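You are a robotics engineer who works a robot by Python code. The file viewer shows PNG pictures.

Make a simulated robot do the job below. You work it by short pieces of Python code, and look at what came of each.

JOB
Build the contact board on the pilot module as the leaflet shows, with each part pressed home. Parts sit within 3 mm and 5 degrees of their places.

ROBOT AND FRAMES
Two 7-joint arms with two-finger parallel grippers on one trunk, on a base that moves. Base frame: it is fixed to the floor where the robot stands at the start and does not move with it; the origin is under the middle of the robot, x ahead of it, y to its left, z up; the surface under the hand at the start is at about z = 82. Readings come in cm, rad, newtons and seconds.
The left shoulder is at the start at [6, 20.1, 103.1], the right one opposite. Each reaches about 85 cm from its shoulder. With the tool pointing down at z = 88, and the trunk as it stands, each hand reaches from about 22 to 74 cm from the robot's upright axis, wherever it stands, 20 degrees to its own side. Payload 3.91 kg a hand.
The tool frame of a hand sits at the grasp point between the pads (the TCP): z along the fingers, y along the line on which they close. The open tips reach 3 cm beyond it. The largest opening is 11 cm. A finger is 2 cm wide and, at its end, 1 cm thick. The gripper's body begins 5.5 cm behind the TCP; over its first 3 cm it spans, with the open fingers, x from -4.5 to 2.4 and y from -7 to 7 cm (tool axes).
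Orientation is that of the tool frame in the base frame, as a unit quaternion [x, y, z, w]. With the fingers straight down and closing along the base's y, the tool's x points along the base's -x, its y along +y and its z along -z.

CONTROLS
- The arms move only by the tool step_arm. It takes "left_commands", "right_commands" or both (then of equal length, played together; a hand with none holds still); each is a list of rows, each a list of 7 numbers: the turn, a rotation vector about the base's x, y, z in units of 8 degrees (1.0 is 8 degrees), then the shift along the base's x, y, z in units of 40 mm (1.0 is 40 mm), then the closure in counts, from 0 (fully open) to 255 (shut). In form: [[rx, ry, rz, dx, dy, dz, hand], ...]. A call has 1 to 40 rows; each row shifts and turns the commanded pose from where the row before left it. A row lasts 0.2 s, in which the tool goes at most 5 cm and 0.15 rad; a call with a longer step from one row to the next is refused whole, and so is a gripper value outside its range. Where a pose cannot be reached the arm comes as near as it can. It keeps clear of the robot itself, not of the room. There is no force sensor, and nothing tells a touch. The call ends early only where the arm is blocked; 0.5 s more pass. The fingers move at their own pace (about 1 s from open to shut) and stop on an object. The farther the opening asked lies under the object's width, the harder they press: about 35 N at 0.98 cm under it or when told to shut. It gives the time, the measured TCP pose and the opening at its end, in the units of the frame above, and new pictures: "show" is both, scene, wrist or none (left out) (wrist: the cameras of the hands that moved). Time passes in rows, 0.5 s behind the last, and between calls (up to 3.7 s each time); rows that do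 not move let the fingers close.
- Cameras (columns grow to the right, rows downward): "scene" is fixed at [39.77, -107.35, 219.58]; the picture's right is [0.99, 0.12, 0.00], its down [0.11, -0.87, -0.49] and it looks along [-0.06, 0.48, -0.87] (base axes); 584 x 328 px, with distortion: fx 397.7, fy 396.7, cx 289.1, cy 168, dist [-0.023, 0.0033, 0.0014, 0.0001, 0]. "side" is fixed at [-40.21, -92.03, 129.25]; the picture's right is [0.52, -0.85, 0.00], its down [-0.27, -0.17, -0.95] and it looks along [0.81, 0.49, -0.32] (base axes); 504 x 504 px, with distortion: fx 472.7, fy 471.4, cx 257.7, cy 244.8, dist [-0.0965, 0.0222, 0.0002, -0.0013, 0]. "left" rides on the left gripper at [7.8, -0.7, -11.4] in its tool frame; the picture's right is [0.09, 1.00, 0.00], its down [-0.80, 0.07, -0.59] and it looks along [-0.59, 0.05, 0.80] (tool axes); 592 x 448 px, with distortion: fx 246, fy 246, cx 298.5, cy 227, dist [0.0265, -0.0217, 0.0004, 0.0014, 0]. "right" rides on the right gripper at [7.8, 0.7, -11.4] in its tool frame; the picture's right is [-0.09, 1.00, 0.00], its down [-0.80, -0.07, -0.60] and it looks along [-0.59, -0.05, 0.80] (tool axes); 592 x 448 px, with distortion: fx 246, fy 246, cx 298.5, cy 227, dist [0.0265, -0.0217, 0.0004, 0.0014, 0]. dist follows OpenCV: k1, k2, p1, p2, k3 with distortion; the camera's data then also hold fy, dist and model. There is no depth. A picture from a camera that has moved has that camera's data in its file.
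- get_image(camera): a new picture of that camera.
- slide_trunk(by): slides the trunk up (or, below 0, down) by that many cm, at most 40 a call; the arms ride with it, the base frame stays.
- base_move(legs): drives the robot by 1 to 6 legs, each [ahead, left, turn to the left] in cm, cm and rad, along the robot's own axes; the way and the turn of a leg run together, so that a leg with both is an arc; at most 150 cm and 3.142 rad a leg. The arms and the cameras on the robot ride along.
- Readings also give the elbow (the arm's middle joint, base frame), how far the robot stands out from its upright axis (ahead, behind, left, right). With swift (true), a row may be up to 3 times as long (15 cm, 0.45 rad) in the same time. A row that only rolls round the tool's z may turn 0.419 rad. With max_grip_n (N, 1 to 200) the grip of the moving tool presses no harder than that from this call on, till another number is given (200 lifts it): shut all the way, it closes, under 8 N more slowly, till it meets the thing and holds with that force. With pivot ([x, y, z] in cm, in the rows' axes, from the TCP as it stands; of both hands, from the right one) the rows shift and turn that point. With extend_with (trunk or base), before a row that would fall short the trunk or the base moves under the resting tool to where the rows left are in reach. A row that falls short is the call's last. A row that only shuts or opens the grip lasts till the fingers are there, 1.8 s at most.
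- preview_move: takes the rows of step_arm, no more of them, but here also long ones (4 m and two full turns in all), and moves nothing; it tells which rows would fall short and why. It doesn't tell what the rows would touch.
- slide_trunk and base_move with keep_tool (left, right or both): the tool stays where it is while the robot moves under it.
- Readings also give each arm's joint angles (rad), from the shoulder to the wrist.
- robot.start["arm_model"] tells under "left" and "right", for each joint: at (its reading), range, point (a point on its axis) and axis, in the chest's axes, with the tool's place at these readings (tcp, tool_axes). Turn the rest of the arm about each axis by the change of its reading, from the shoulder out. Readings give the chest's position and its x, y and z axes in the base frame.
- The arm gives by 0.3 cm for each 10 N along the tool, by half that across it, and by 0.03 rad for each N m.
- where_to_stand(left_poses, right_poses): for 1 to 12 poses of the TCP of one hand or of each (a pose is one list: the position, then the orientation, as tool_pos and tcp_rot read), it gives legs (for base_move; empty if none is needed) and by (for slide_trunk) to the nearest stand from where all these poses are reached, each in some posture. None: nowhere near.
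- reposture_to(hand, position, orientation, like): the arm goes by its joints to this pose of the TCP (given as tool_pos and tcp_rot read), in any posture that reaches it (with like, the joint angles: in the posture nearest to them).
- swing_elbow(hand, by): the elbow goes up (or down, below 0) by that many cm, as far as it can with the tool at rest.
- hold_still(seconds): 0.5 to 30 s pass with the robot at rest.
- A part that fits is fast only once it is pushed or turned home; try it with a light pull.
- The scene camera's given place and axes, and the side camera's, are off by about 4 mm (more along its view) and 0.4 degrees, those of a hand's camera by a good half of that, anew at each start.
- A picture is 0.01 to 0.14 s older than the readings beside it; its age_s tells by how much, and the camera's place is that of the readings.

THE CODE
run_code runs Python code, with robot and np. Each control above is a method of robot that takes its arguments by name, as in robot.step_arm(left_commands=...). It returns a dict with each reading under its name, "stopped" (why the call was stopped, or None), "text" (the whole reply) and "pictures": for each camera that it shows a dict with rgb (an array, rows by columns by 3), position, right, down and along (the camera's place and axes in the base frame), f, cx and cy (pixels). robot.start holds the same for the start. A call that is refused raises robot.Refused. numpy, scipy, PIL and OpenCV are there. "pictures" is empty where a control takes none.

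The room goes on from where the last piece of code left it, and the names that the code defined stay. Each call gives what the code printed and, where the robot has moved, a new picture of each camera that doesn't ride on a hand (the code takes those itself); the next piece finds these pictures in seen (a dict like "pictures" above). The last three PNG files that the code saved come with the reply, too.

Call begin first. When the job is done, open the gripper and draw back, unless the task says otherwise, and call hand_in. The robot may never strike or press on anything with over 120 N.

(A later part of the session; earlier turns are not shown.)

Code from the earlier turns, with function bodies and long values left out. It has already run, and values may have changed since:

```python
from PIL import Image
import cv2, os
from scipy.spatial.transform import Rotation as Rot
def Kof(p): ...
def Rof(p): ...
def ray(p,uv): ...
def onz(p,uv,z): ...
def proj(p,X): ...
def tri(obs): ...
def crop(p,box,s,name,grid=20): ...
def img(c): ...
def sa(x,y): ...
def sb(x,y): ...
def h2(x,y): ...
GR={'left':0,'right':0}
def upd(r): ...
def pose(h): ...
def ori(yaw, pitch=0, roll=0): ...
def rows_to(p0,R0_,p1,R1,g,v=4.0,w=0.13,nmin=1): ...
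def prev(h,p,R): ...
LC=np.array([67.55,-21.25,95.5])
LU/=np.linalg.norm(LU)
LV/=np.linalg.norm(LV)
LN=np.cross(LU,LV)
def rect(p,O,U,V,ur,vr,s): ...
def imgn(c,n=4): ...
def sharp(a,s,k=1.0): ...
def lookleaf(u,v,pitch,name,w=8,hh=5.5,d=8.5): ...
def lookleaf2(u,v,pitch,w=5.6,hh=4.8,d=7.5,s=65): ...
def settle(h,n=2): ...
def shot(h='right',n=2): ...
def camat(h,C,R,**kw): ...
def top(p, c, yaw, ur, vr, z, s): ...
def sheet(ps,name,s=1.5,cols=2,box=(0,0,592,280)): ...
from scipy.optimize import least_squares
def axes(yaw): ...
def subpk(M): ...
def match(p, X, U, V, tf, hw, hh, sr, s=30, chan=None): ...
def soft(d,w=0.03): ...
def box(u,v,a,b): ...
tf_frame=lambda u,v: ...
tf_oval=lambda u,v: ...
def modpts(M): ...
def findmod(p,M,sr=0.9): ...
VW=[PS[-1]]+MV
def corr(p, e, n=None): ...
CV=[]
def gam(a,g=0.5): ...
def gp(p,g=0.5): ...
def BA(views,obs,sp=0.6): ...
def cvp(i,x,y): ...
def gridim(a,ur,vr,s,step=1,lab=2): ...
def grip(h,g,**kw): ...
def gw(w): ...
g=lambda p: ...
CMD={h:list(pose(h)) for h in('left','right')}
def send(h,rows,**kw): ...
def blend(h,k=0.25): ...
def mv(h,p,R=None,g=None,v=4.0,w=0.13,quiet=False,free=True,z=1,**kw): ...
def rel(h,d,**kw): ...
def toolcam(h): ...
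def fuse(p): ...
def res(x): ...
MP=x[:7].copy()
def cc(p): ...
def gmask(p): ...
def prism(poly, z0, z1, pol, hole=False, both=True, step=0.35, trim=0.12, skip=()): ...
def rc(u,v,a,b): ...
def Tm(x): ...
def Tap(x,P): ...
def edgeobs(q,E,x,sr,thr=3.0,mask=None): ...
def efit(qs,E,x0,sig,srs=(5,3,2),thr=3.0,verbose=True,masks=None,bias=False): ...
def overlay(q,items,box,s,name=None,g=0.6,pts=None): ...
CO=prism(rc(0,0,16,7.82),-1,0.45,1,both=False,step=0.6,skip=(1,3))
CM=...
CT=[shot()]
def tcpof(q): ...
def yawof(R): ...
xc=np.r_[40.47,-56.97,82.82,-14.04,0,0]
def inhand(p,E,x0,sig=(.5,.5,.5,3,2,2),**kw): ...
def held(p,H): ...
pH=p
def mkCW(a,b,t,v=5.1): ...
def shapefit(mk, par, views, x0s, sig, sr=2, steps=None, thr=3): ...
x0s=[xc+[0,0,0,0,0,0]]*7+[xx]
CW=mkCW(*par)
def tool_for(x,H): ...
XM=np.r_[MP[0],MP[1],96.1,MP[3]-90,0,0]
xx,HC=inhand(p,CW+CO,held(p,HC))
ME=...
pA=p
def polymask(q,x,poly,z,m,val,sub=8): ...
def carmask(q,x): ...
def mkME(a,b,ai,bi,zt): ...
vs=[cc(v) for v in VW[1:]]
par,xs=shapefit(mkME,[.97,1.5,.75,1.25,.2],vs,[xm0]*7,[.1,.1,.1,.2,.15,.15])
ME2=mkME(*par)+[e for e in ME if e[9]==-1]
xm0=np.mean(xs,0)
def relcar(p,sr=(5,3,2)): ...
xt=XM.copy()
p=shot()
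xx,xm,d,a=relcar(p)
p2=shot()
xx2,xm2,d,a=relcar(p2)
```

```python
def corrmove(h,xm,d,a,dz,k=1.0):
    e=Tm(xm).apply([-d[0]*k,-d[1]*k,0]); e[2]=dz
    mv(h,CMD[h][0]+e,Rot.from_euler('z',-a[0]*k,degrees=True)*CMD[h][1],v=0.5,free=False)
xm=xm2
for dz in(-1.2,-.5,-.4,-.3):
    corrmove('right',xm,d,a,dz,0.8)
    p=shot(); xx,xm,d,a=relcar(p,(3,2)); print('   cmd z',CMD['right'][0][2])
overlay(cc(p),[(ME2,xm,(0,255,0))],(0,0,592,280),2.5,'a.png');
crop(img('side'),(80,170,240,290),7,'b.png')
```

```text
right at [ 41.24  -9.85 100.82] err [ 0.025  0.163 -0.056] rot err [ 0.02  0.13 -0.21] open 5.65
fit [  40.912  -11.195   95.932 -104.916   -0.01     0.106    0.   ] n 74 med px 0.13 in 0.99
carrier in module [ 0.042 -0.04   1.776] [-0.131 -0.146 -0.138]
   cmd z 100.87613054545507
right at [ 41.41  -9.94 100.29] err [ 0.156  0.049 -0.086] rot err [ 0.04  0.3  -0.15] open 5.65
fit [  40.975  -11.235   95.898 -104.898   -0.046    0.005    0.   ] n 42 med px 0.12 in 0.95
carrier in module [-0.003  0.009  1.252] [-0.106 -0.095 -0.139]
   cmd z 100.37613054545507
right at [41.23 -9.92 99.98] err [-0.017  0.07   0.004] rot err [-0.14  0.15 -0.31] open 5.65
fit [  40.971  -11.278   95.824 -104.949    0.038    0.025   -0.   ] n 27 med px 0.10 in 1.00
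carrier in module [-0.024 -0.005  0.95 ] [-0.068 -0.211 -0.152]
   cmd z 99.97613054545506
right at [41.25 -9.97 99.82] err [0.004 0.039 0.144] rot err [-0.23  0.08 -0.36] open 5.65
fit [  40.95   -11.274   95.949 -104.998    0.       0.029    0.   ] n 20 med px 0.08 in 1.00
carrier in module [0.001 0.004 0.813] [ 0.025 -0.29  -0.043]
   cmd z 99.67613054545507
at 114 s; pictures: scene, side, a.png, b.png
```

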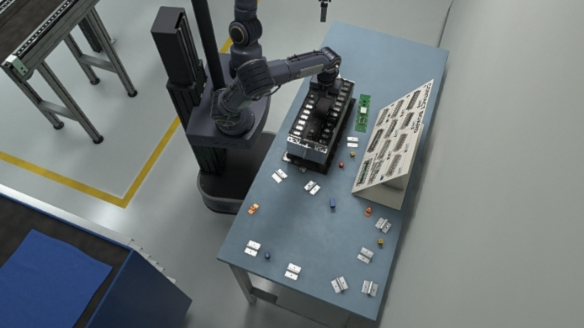

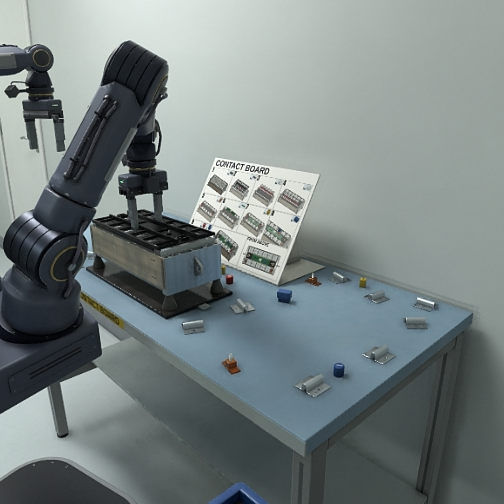

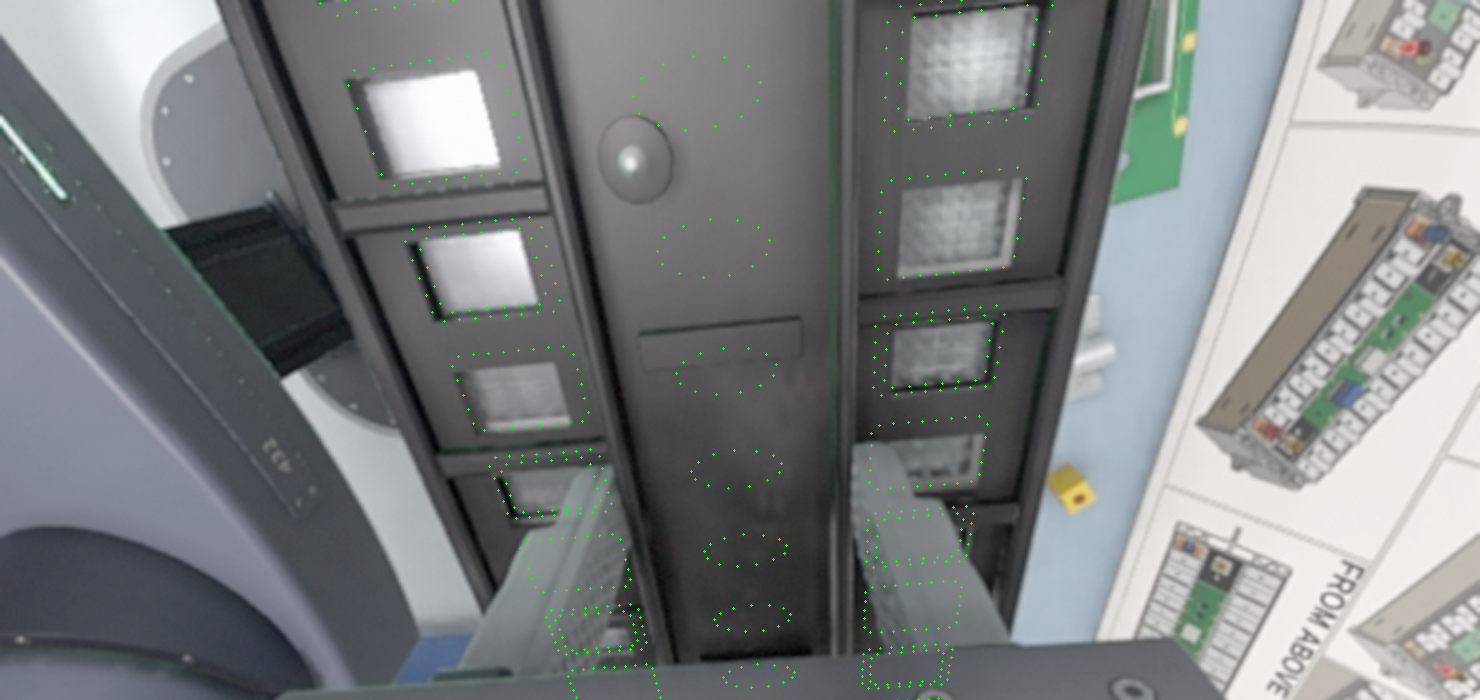

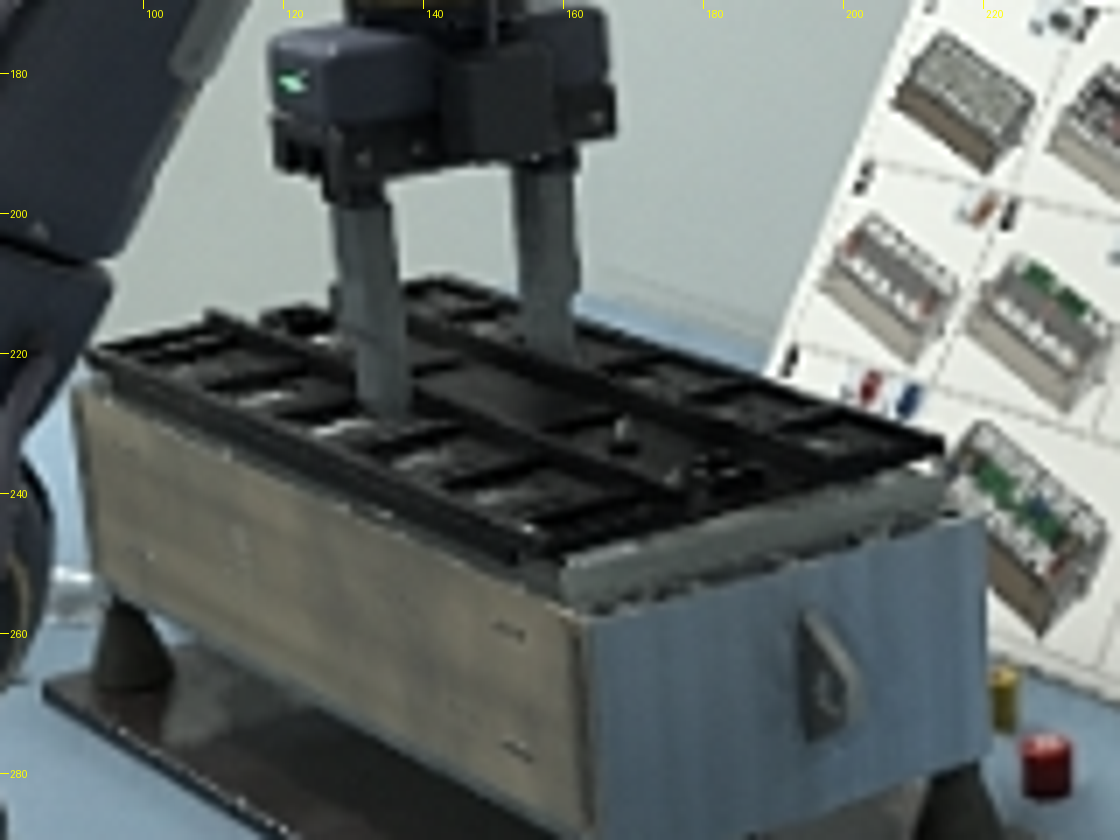

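```python
SEQ=[]
for dz in(-.25,-.25,-.25,-.25):
    rel('right',[0,0,dz],v=.3,free=False)
    p=shot(); SEQ.append(p); xi,H2=inhand(p,CW+CO,held(p,HC),verbose=False); print('   carrier',xi,'cmd z',CMD['right'][0][2], 'cam z',p['position'][2])
overlay(cc(p),[],(0,0,592,280),2.5,'a.png');
crop(img('side'),(80,170,240,290),7,'b.png')
```

```text
right at [41.28 -9.93 99.75] err [0.034 0.079 0.324] rot err [-0.39  0.11 -0.37] open 5.65
  tcp in part [-1.338 -0.024  3.181] [ 0.127 -0.089  0.606]
   carrier [  40.937  -11.268   96.55  -104.977    0.104   -0.54 ] cmd z 99.42613054545507 cam z 110.96
right at [41.23 -9.73 99.68] err [-0.016  0.279  0.504] rot err [-0.49  0.03 -0.3 ] open 5.65
  tcp in part [-1.342 -0.033  3.18 ] [ 0.12  -0.11   0.682]
   carrier [  40.879  -11.104   96.522 -104.945    0.163   -0.634] cmd z 99.17613054545507 cam z 110.96
right at [41.28 -9.98 99.45] err [0.034 0.029 0.524] rot err [-0.44 -0.22 -0.46] open 5.65
  tcp in part [-1.34  -0.039  3.179] [ 0.122 -0.019  0.741]
   carrier [  40.945  -11.273   96.351 -105.05     0.168   -0.555] cmd z 98.92613054545507 cam z 110.87
right at [41.21 -9.99 99.44] err [-0.036  0.019  0.764] rot err [ 0.16 -0.05 -0.29] open 5.65
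  tcp in part [-1.332 -0.04   3.176] [0.092 0.012 0.734]
   carrier [  40.915  -11.277   96.259 -104.874   -0.116   -0.041] cmd z 98.67613054545507 cam z 110.79
at 118 s; pictures: scene, side, a.png, b.png
```

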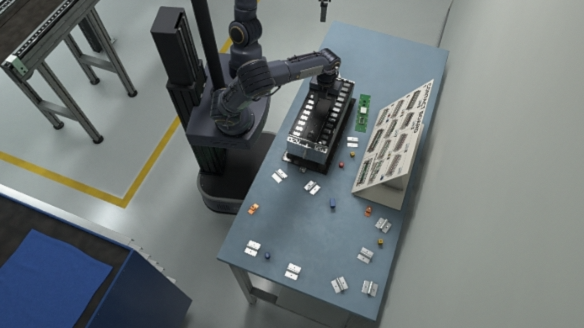

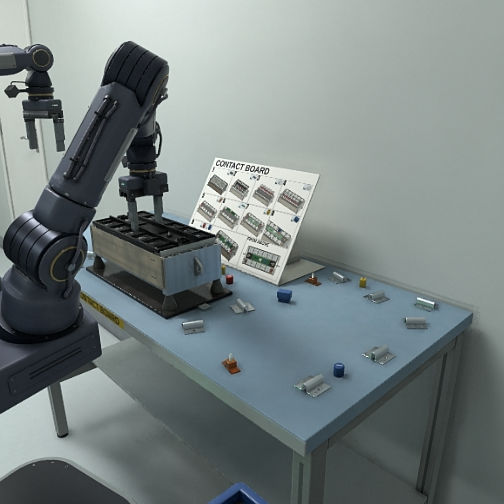

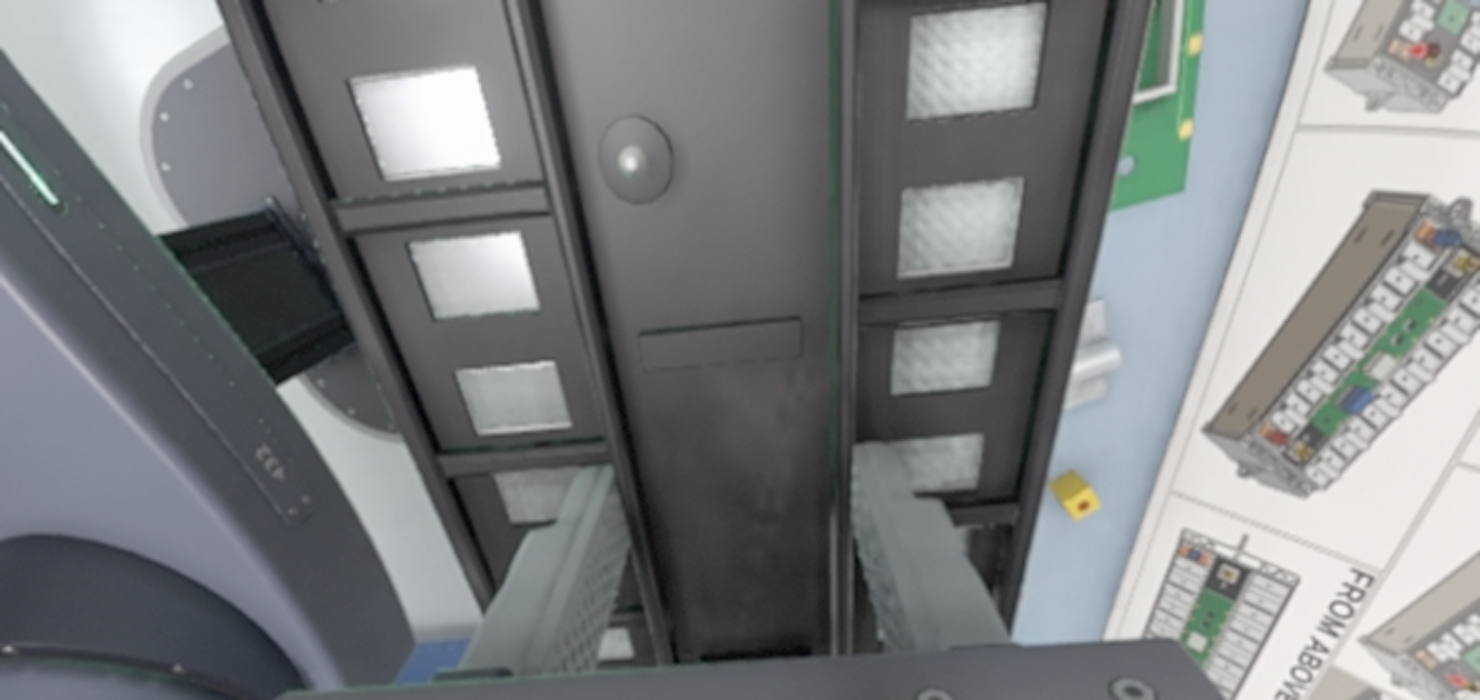

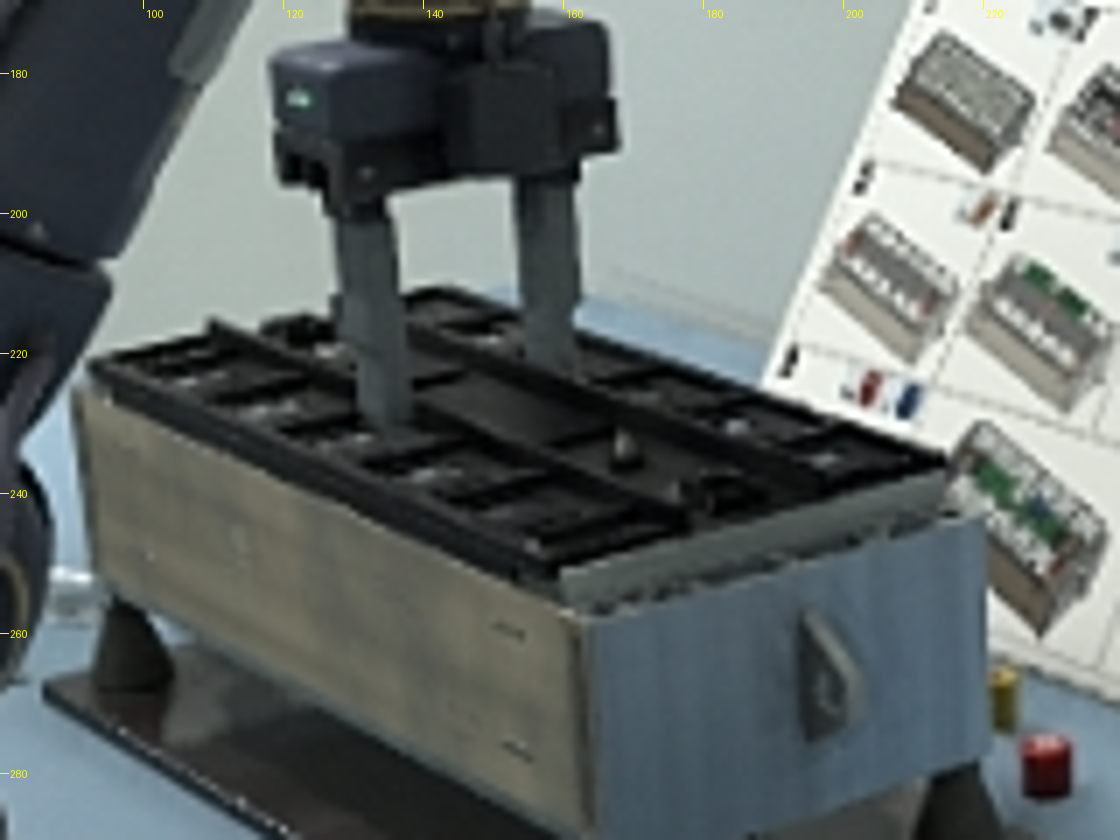

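```python
for dz in(-.25,-.25,+1.2,.25,.2):
    rel('right',[0,0,dz],v=.3,free=False)
    p=shot(); SEQ.append(p); xi,H2=inhand(p,CW+CO,held(p,HC),verbose=False); print('   carrier',xi,'cmd z',CMD['right'][0][2], 'cam z',p['position'][2])
overlay(cc(p),[],(0,0,592,280),2,'a.png');
```

```text
right at [ 41.23 -10.    99.4 ] err [-0.016  0.009  0.974] rot err [ 0.25  0.02 -0.29] open 5.65
  tcp in part [-1.335 -0.042  3.175] [ 0.068 -0.047  0.746]
   carrier [  40.939  -11.274   96.194 -104.871   -0.216   -0.077] cmd z 98.42613054545507 cam z 110.69
right at [ 41.23 -10.    99.39] err [-0.016  0.009  1.214] rot err [ 0.09  0.04 -0.29] open 5.65
  tcp in part [-1.334 -0.039  3.174] [ 0.075 -0.032  0.726]
   carrier [  40.937  -11.269   96.197 -104.878   -0.194   -0.099] cmd z 98.17613054545507 cam z 110.69
right at [ 41.23 -10.    99.4 ] err [-0.016  0.009  0.024] rot err [ 0.11  0.2  -0.29] open 5.65
  tcp in part [-1.335 -0.036  3.175] [ 0.079 -0.04   0.71 ]
   carrier [  40.933  -11.27    96.202 -104.883   -0.268   -0.108] cmd z 99.37613054545504 cam z 110.69
right at [ 41.23 -10.    99.4 ] err [-0.016  0.009 -0.226] rot err [ 0.11  0.2  -0.29] open 5.65
  tcp in part [-1.333 -0.039  3.173] [ 0.078 -0.04   0.719]
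   carrier [  40.936  -11.269   96.204 -104.882   -0.276   -0.11 ] cmd z 99.62613054545504 cam z 110.69
right at [ 41.23 -10.    99.41] err [-0.016  0.009 -0.416] rot err [ 0.11  0.2  -0.29] open 5.65
  tcp in part [-1.335 -0.038  3.176] [ 0.085 -0.047  0.705]
   carrier [  40.935  -11.274   96.212 -104.882   -0.306   -0.105] cmd z 99.82613054545504 cam z 110.7
at 124 s; pictures: scene, side, a.png
```

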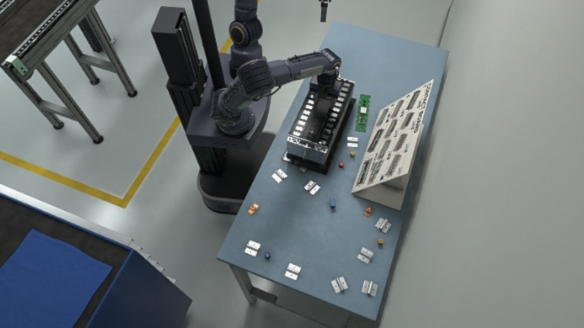

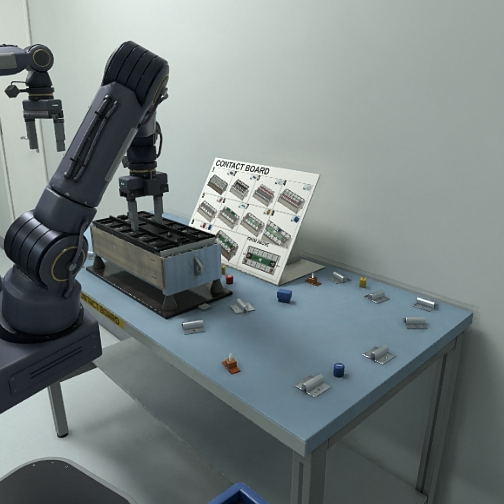

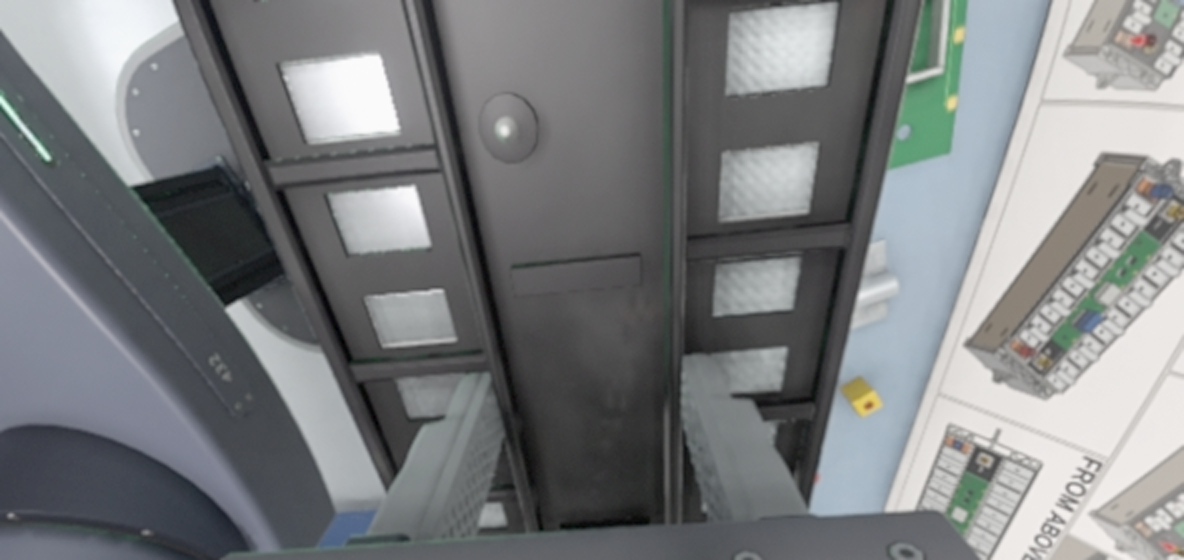

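```python
rel('right',[0,0,-.42],free=False)
grip('right',gw(7.4))
rel('right',[0,0,7],v=2)
grip('right',0)
XC=np.r_[40.93,-11.26,96.2,-104.92,0,0]
KV=[]
for C,yw,pt in [([42,2,116],-105,-5),([38,-12,116],-105,-5),([41,-4,117],-15,-10),([37,-20,117],-15,-10)]:
    camat('right',C,ori(yw,pt)); KV.append(shot())
    efit([cc(KV[-1])],CW+CM,XC,[.3,.3,.3,1,.3,.3])
sheet([gp(p,.7) for p in KV[2:]],'a.png',2.5,1)
BV=[]
mv('right',[35,-40,104],ori(-15))
for C,yw,pt in [([29,-40,101],-15,-5),([36,-34,104],-70,0),([30,-45,101],40,0)]:
    camat('right',C,ori(yw,pt)); BV.append(shot())
sheet(BV,'b.png',2,1)
```

```text
right at [ 41.24 -10.    99.41] err [-0.006  0.009  0.004] rot err [ 0.11  0.2  -0.29] open 5.65
right at [ 41.6  -10.04 106.48] err [ 0.354 -0.031  0.074] rot err [-0.05  0.23 -0.04] open 7.35
right at [ 39.7   -4.5  103.91] err [ 0.13  -0.135 -0.054] rot err [-0.25  0.05 -0.21] open 10.96
fit [  40.914  -11.258   96.106 -105.023   -0.027   -0.024    0.   ] n 238 med px 0.22 in 0.82
right at [ 35.7  -18.37 103.94] err [ 0.13  -0.005 -0.024] rot err [ 0.    0.09 -0.13] open 10.96
fit [  40.922  -11.31    96.143 -105.04     0.053    0.101    0.   ] n 230 med px 0.25 in 0.77
right at [ 46.18  -6.15 104.45] err [-0.146  0.002  0.031] rot err [0.08 0.05 0.  ] open 10.96
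fit [  40.94   -11.348   96.183 -104.911   -0.021   -0.23    -0.   ] n 431 med px 0.27 in 0.85
right at [ 42.07 -21.98 104.44] err [-0.256  0.172  0.021] rot err [ 0.18  0.04 -0.12] open 10.96
fit [  40.904  -11.19    96.202 -104.899    0.113    0.211    0.   ] n 382 med px 0.24 in 0.85
right at [ 35.   -40.07 103.88] err [ 0.   -0.07 -0.12] rot err [ 0.11 -0.01  0.3 ] open 10.96
right at [ 35.43 -42.45  88.93] err [ 0.065 -0.02  -0.034] rot err [ 0.13 -0.16  0.05] open 10.96
right at [ 37.96 -41.54  92.48] err [-0.05   0.029 -0.12 ] rot err [-0.25  0.04 -0.21] open 10.96
right at [ 36.46 -40.59  89.64] err [ 0.035 -0.068  0.04 ] rot err [0.1  0.4  0.24] open 10.96
at 147 s; pictures: scene, side, a.png, b.png
```

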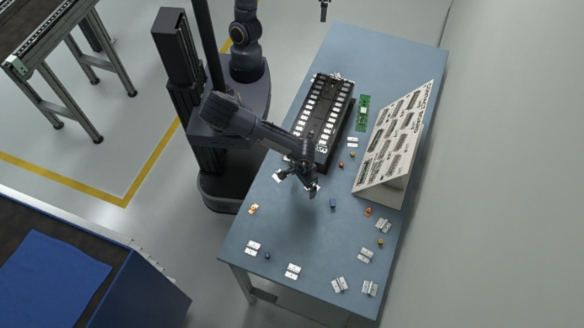

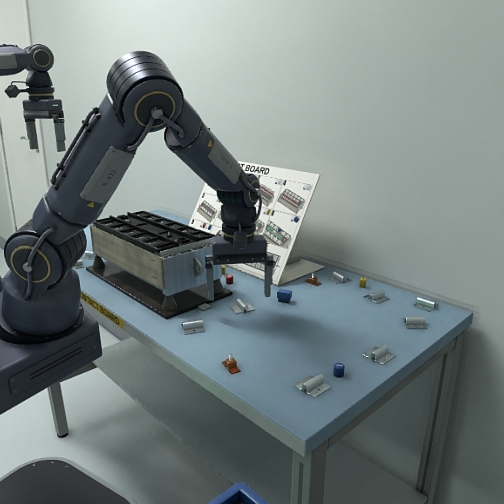

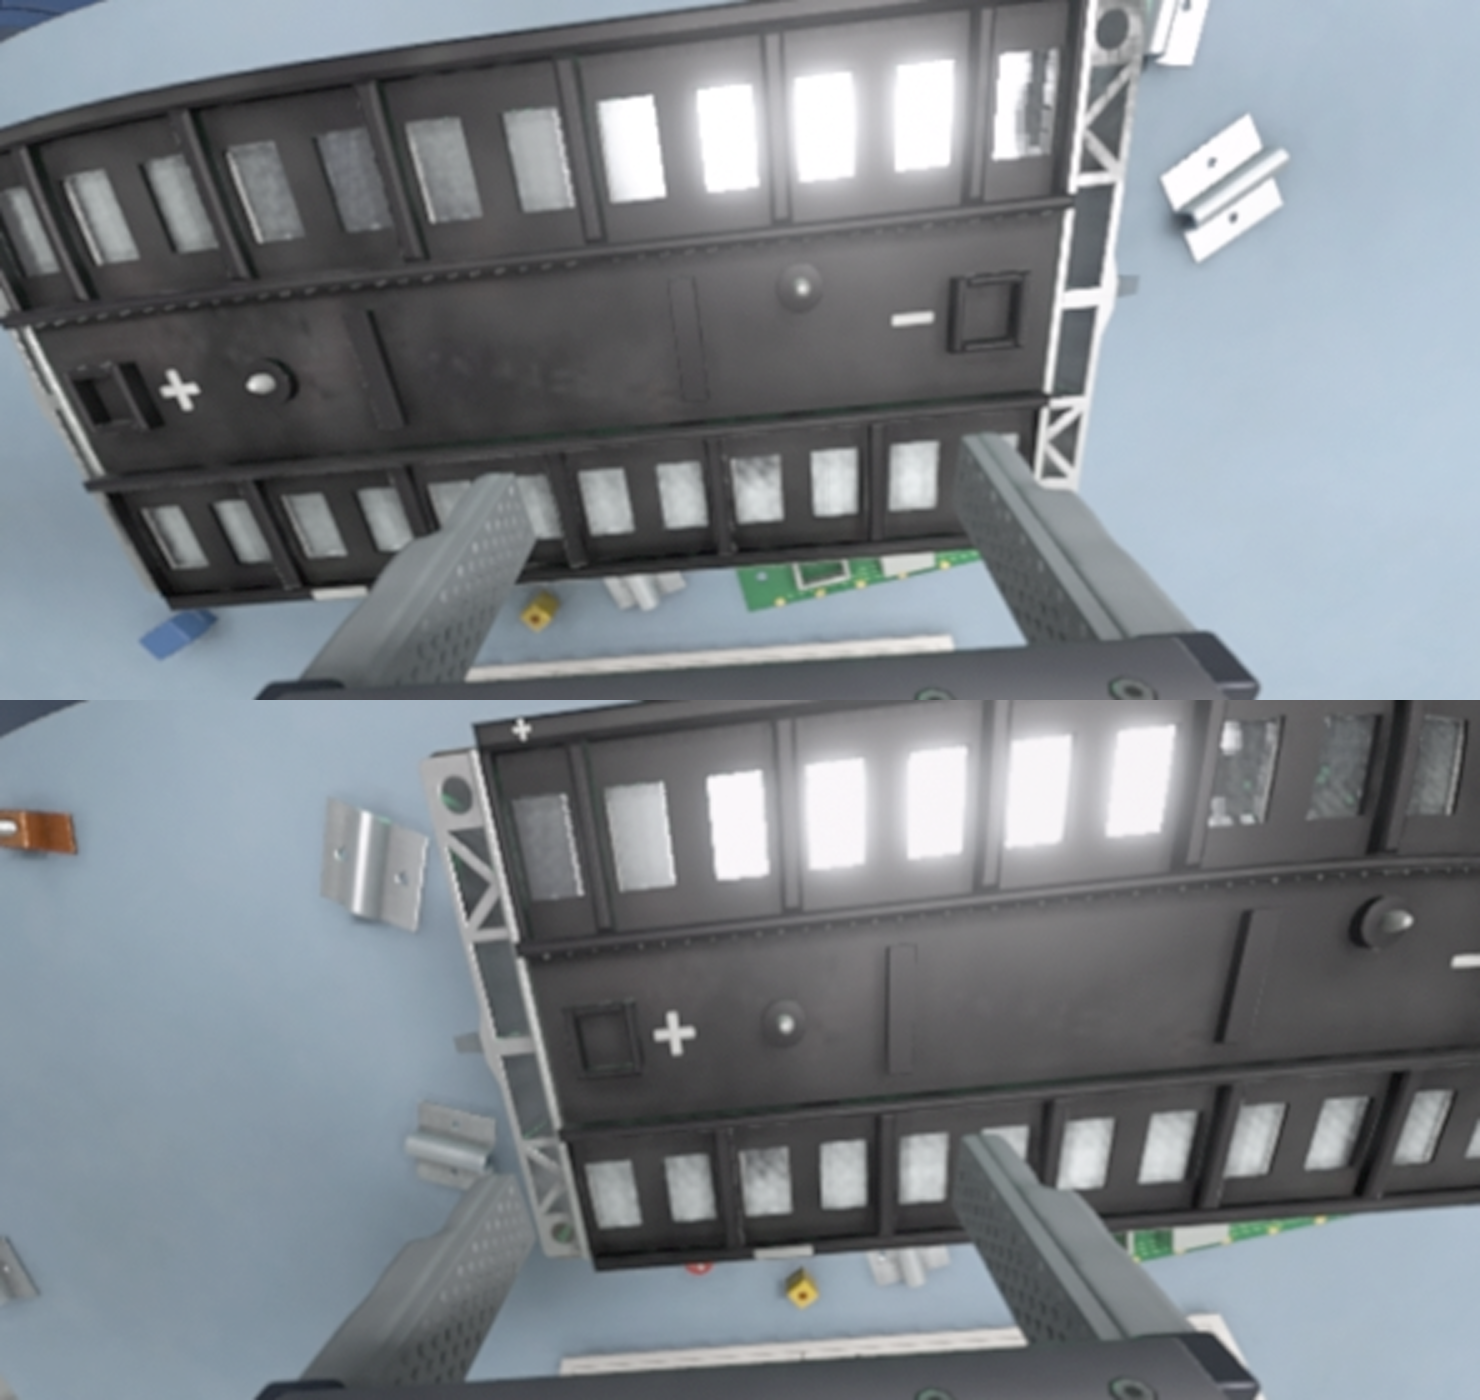

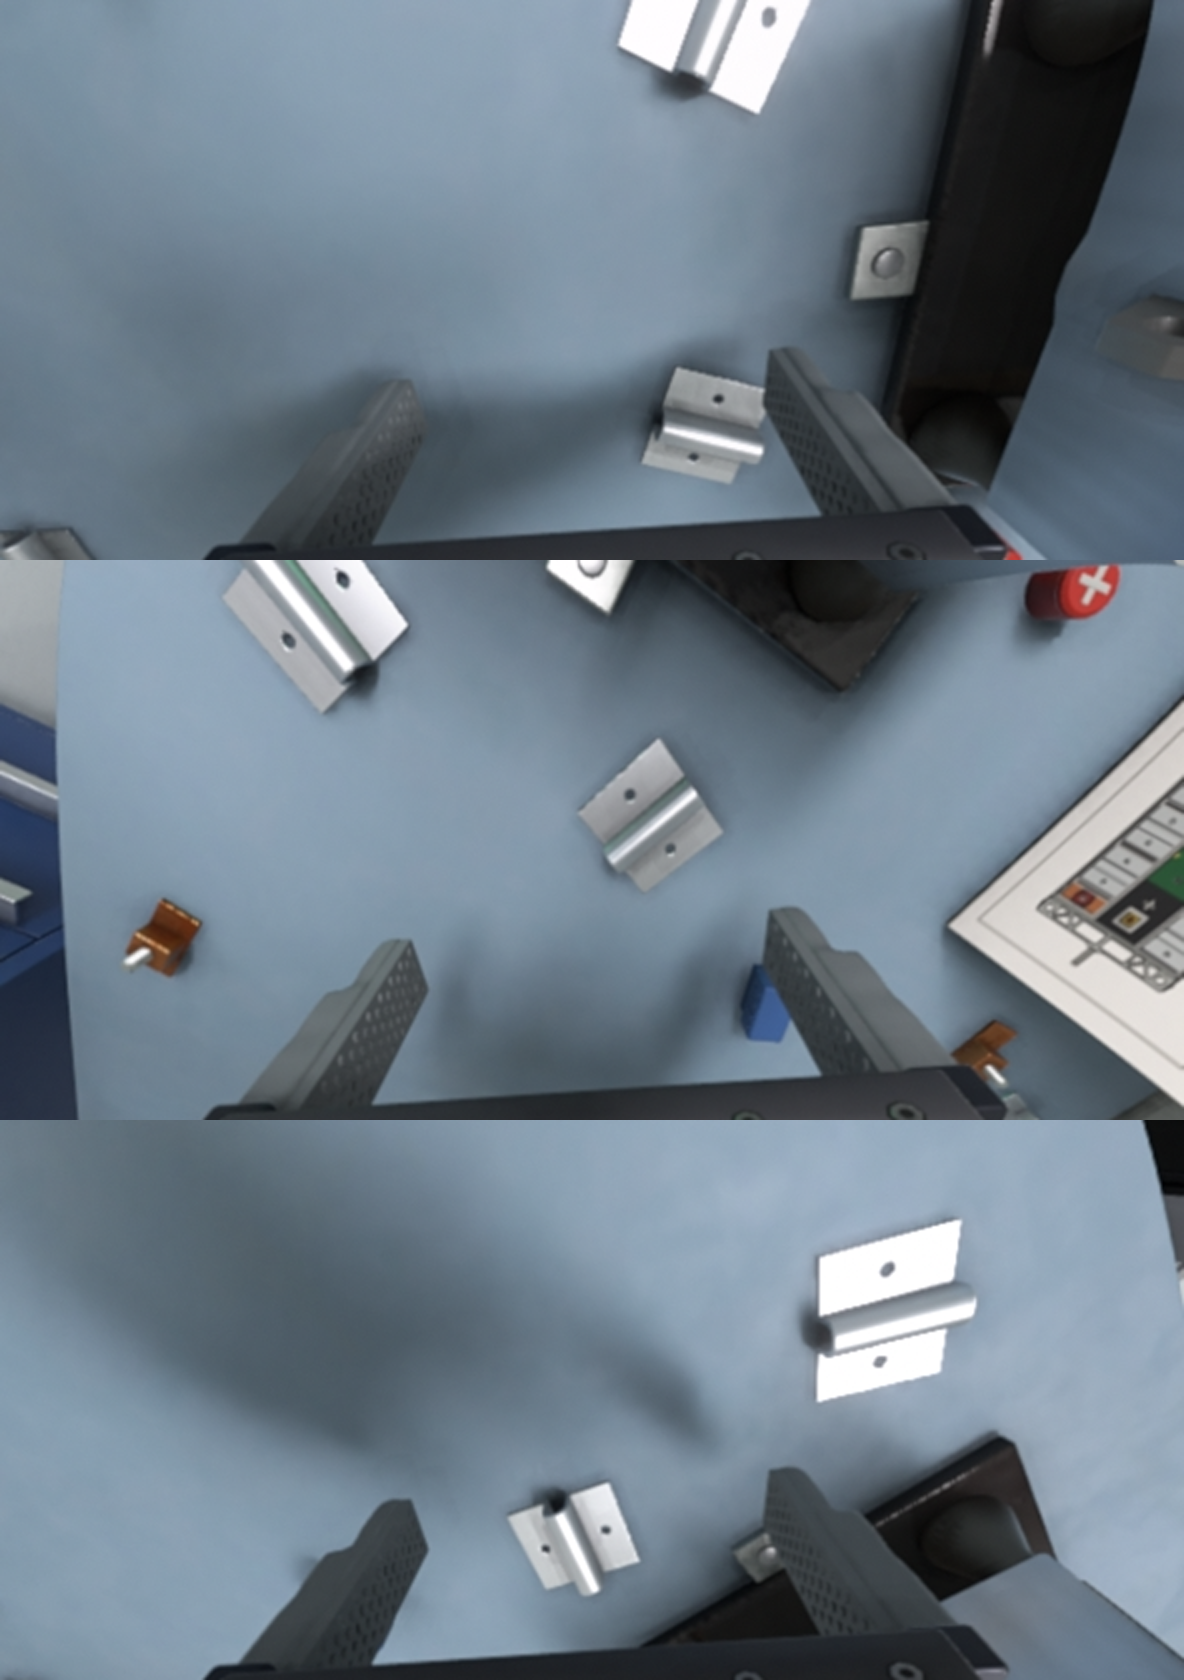

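```python
def bvp(i,x,y): return (i,np.array([x/2-.5,(y-560*i)/2-.5]))
rawb={'2a':[(0,677,366),(1,578,814),(2,611,1483)],'2c':[(0,640,463),(1,644,892),(2,507,1515)],'2d':[(0,733,484),(1,723,832),(2,543,1589)],'2b':[(1,658,738),(2,640,1562)],
'2h1':[(0,718,399),(1,630,795),(2,606,1530)],'2h2':[(0,693,457),(1,670,849),(2,546,1549)],
'1a':[(0,618,46),(1,324,713),(2,816,1402)],'1b':[(0,758,114),(1,410,625),(2,941,1371)],'1h':[(0,768,17),(1,343,579),(2,880,1362)],'1h2':[(1,289,640),(2,887,1269)],
'2r':[(0,760,452),(1,692,790),(2,591,1591)]}
BP,BVq=BA(BV,{k:[bvp(*t) for t in v] for k,v in rawb.items()})
for k,X in BP.items(): print(k,X)
n=np.linalg.norm
print(n(BP['2a']-BP['2b']),n(BP['2c']-BP['2d']),n(BP['2a']-BP['2c']),n(BP['2b']-BP['2d']),n(BP['2h1']-BP['2h2']),n(BP['1a']-BP['1b']),n(BP['1h']-BP['1h2']))
def gpts(h,o):
    P=[(x,sy*(o/2+y),z) for x in(-1,1) for sy in(-1,1) for y,z in((0,3),(1,3),(1.6,.3),(1.6,-2.5),(1.6,-5.5))]
    P+=[(x,y,z) for x in(-4.5,-1,2.4) for y in(-7,-3.5,0,3.5,7) for z in(-5.5,-8.5)]
    P+=[(x,y,-12) for x in(-5,0,3) for y in(-7.5,0,7.5)]
    P+=[(5*np.cos(a),5*np.sin(a),z) for a in np.arange(8)*np.pi/4 for z in(-15,-20,-26)]
    P+=[(x,y,z) for x in(6,11.5) for y in(-3,3) for z in(-10,-15.5)]
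    return np.array(P,float)
def sdbox(P,lo,hi):
    d=np.maximum(np.array(lo)-P,P-np.array(hi)); return np.linalg.norm(np.maximum(d,0),axis=1)+np.minimum(d.max(1),0)
def clear(h,p,R,o):
    W=R.apply(gpts(h,o))+p; M=Tm(XC).inv().apply(W-XC[:3])
    dm=min(sdbox(M,(-18.3,-8,-10.5),(18.3,8,0)).min(),sdbox(M,(-16.3,-8,-1),(16.3,8,3)).min(),sdbox(M,(-21,-.5,-8),(21,.5,-2)).min(),sdbox(M,(-19.5,-9.7,-15),(19.5,9.7,-13.2)).min())
    L=(W-LC)@np.array([LU,LV,LN]).T
    dl=sdbox(L,(-21.3,-15.2,-30),(21.3,15.2,0)); e1=W[:,0]*.9673-W[:,1]*.2538
    dl=np.maximum(dl,e1-80).min()
    return round(dm,1),round(dl,1),round((85-e1).min(),1)
def pathclear(h,p,R,o=None,start=None):
    p0,R0_=CMD[h] if start is None else start; o=11*(1-GR[h]/255) if o is None else o; rv=(R*R0_.inv()).as_rotvec()
    return np.min([clear(h,p0+(np.array(p)-p0)*s,Rot.from_rotvec(rv*s)*R0_,o) for s in np.linspace(0,1,25)],0)
print(clear('right',*CMD['right'],11))
crop(BV[2],(380,30,510,160),7,'a.png',10); crop(img('side'),(170,290,270,345),12,'b.png',10)
```

```text
rms 17.46982716150336
2a [ 36.761 -39.377  82.457]
2c [ 40.572 -42.044  82.242]
2d [ 42.996 -38.605  82.311]
2b [ 39.118 -35.989  82.476]
2h1 [ 38.689 -38.192  82.369]
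2h2 [ 40.996 -39.817  82.398]
1a [ 26.966 -38.389  82.528]
1b [ 29.77  -34.957  82.201]
1h [ 27.67  -34.283  82.368]
1h2 [ 25.767 -36.433  82.3  ]
2r [ 40.87  -37.248  83.611]
4.127641907054508 4.208658109639955 4.656453876796804 4.680784006603904 2.822655357979899 4.444159781246676 2.871844417194965
(np.float64(1.2), np.float64(14.8), np.float64(30.4))
at 147 s; pictures: a.png, b.png
```

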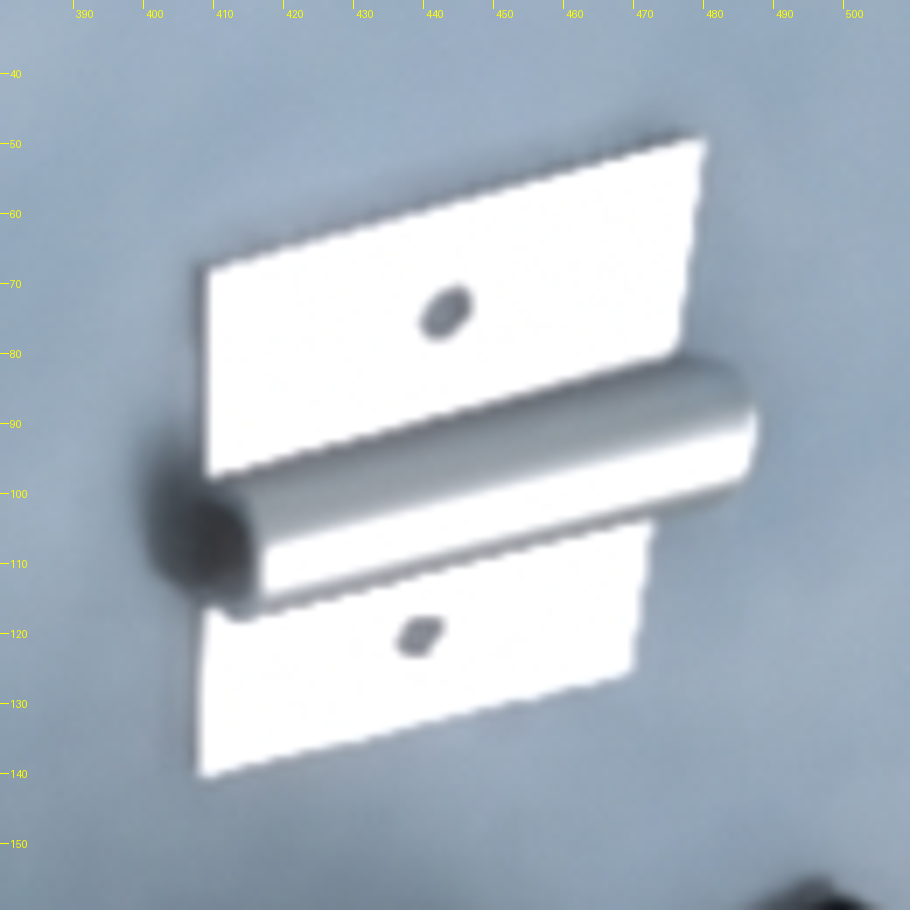

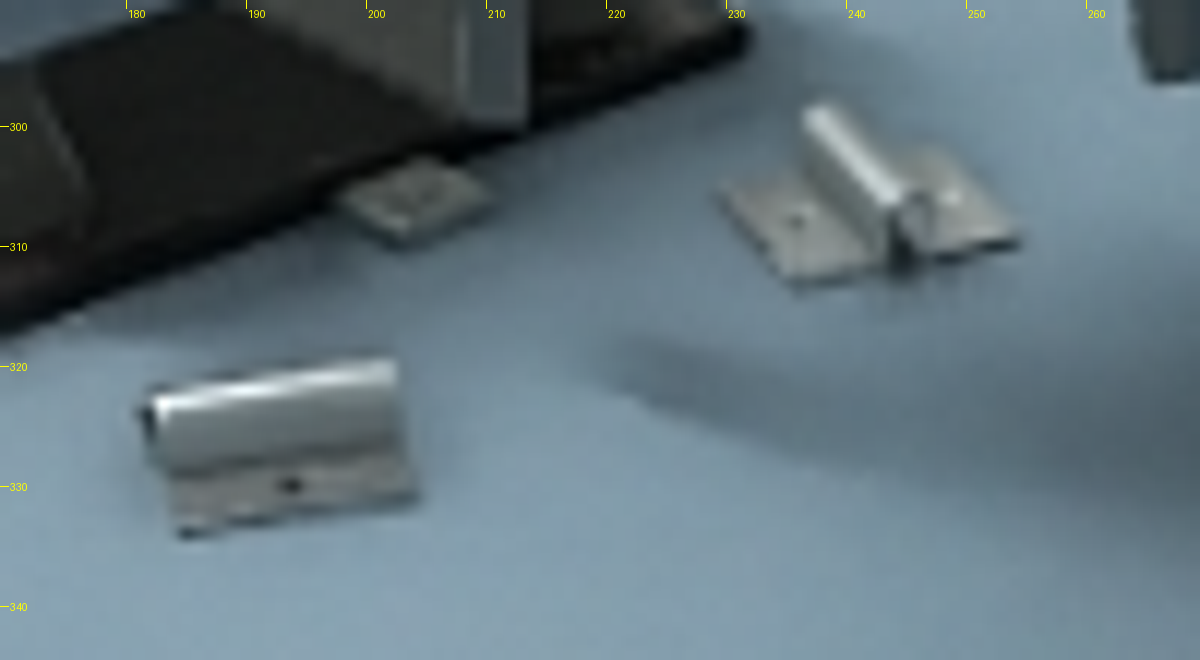

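```python
mv('right',[35,-43,97])
OCC=[]
def occluded(P,cm,boxes):
    out=np.zeros(len(P),bool); D=cm-P; D=D/np.linalg.norm(D,axis=1,keepdims=True); D[abs(D)<1e-9]=1e-9
    for lo,hi in boxes:
        t1=(np.array(lo)-P)/D;t2=(np.array(hi)-P)/D; tn=np.minimum(t1,t2).max(1);tf=np.maximum(t1,t2).min(1)
        out|=(tf>np.maximum(tn,0)+.02)&(tf>.05)
    return out
_eo=edgeobs
def edgeobs(q,E,x,sr,thr=3.0,mask=None):
    P,a,n=_eo(q,E,x,sr,thr,mask)
    if len(P) and OCC:
        k=~occluded(P,Tm(x).inv().apply(q['position']-x[:3]),OCC); return P[k],a[k],n[k]
    return P,a,n
def circ(u,v,r,n=8): th=(np.arange(n)+.5)*2*np.pi/n; r=r/np.cos(np.pi/n); return np.c_[u+r*np.cos(th),v+r*np.sin(th)]
# busbar frame: x across the ridge, y along it, z=0 underside
def mkBB(a,b,t,hu,hr):
    E=[]
    for s in(-1,1):
        E+=prism([(s*.75,-b),(s*a,-b),(s*a,b),(s*.75,b)],0,t,0,skip=(3,),step=.19,trim=.15)
        E+=prism(circ(s*hu,0,hr),t-.001,t,0,hole=True)
    return E
BBOCC=[((-.62,-2.15,.05),(.62,2.15,1.75))]
OCC=BBOCC
def bbfrom(h1,h2):
    c=(h1+h2)/2; d=h2-h1; return np.r_[c[:2],82.05,np.degrees(np.arctan2(d[1],d[0])),0,0]
b2=bbfrom(BP['2h1'],BP['2h2']); b1=bbfrom(BP['1h'],BP['1h2'])
BB=mkBB(2.35,2.1,.2,1.42,.2)
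xs=[];vs=[]
for p in BV:
    for b in(b1,b2):
        xs.append(efit([cc(p)],BB,b,[.5,.5,.07,3,.2,.2],srs=(6,3,2))); vs.append(cc(p))
x0s=[np.r_[x[:2],82.02,x[3],0,0] for x in xs]
par,xs=shapefit(mkBB,[2.35,2.1,.2,1.42,.2],vs,x0s,[.3,.3,.06,1,.15,.15]); print(np.array(xs))
BBpar=par; BB=mkBB(*par)
Image.fromarray(np.hstack([overlay(vs[3],[(BB,xs[3],(255,0,0))],(270,75,380,185),6,g=1),overlay(vs[4],[(BB,xs[4],(255,0,0))],(390,40,500,150),6,g=1)])).save('a.png')
```

```text
right at [ 35.21 -42.88  97.12] err [0.21 0.12 0.12] rot err [0.11 0.19 0.07] open 10.96
fit [  26.702  -35.265   81.946 -130.897   -0.015   -0.034   -0.   ] n 40 med px 0.11 in 1.00
fit [ 40.104 -38.983  81.868 -34.65    0.008   0.2    -0.   ] n 73 med px 0.20 in 0.96
fit [  26.613  -35.323   81.798 -130.928    0.098    0.154   -0.   ] n 68 med px 0.22 in 0.84
fit [ 39.92  -39.025  81.822 -34.894   0.014   0.137  -0.   ] n 88 med px 0.25 in 0.77
fit [  26.688  -35.14    81.819 -131.039   -0.02    -0.135   -0.   ] n 90 med px 0.21 in 0.94
fit [ 40.111 -38.871  81.831 -34.74   -0.107   0.067  -0.   ] n 90 med px 0.16 in 0.94
par [2.333 2.111 0.029 1.443 0.2  ] rms 0.3864824684329878
[[  26.715  -35.261   82.074 -130.935    0.009    0.018]
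 [  40.035  -38.989   82.104  -34.735    0.017   -0.052]
 [  26.588  -35.352   81.903 -130.927    0.038    0.063]
 [  39.938  -39.05    81.895  -34.839    0.018    0.051]
 [  26.715  -35.227   82.101 -131.012   -0.072   -0.003]
 [  40.038  -38.919   82.08   -34.739    0.003   -0.025]]
at 148 s; pictures: scene, side, a.png
```

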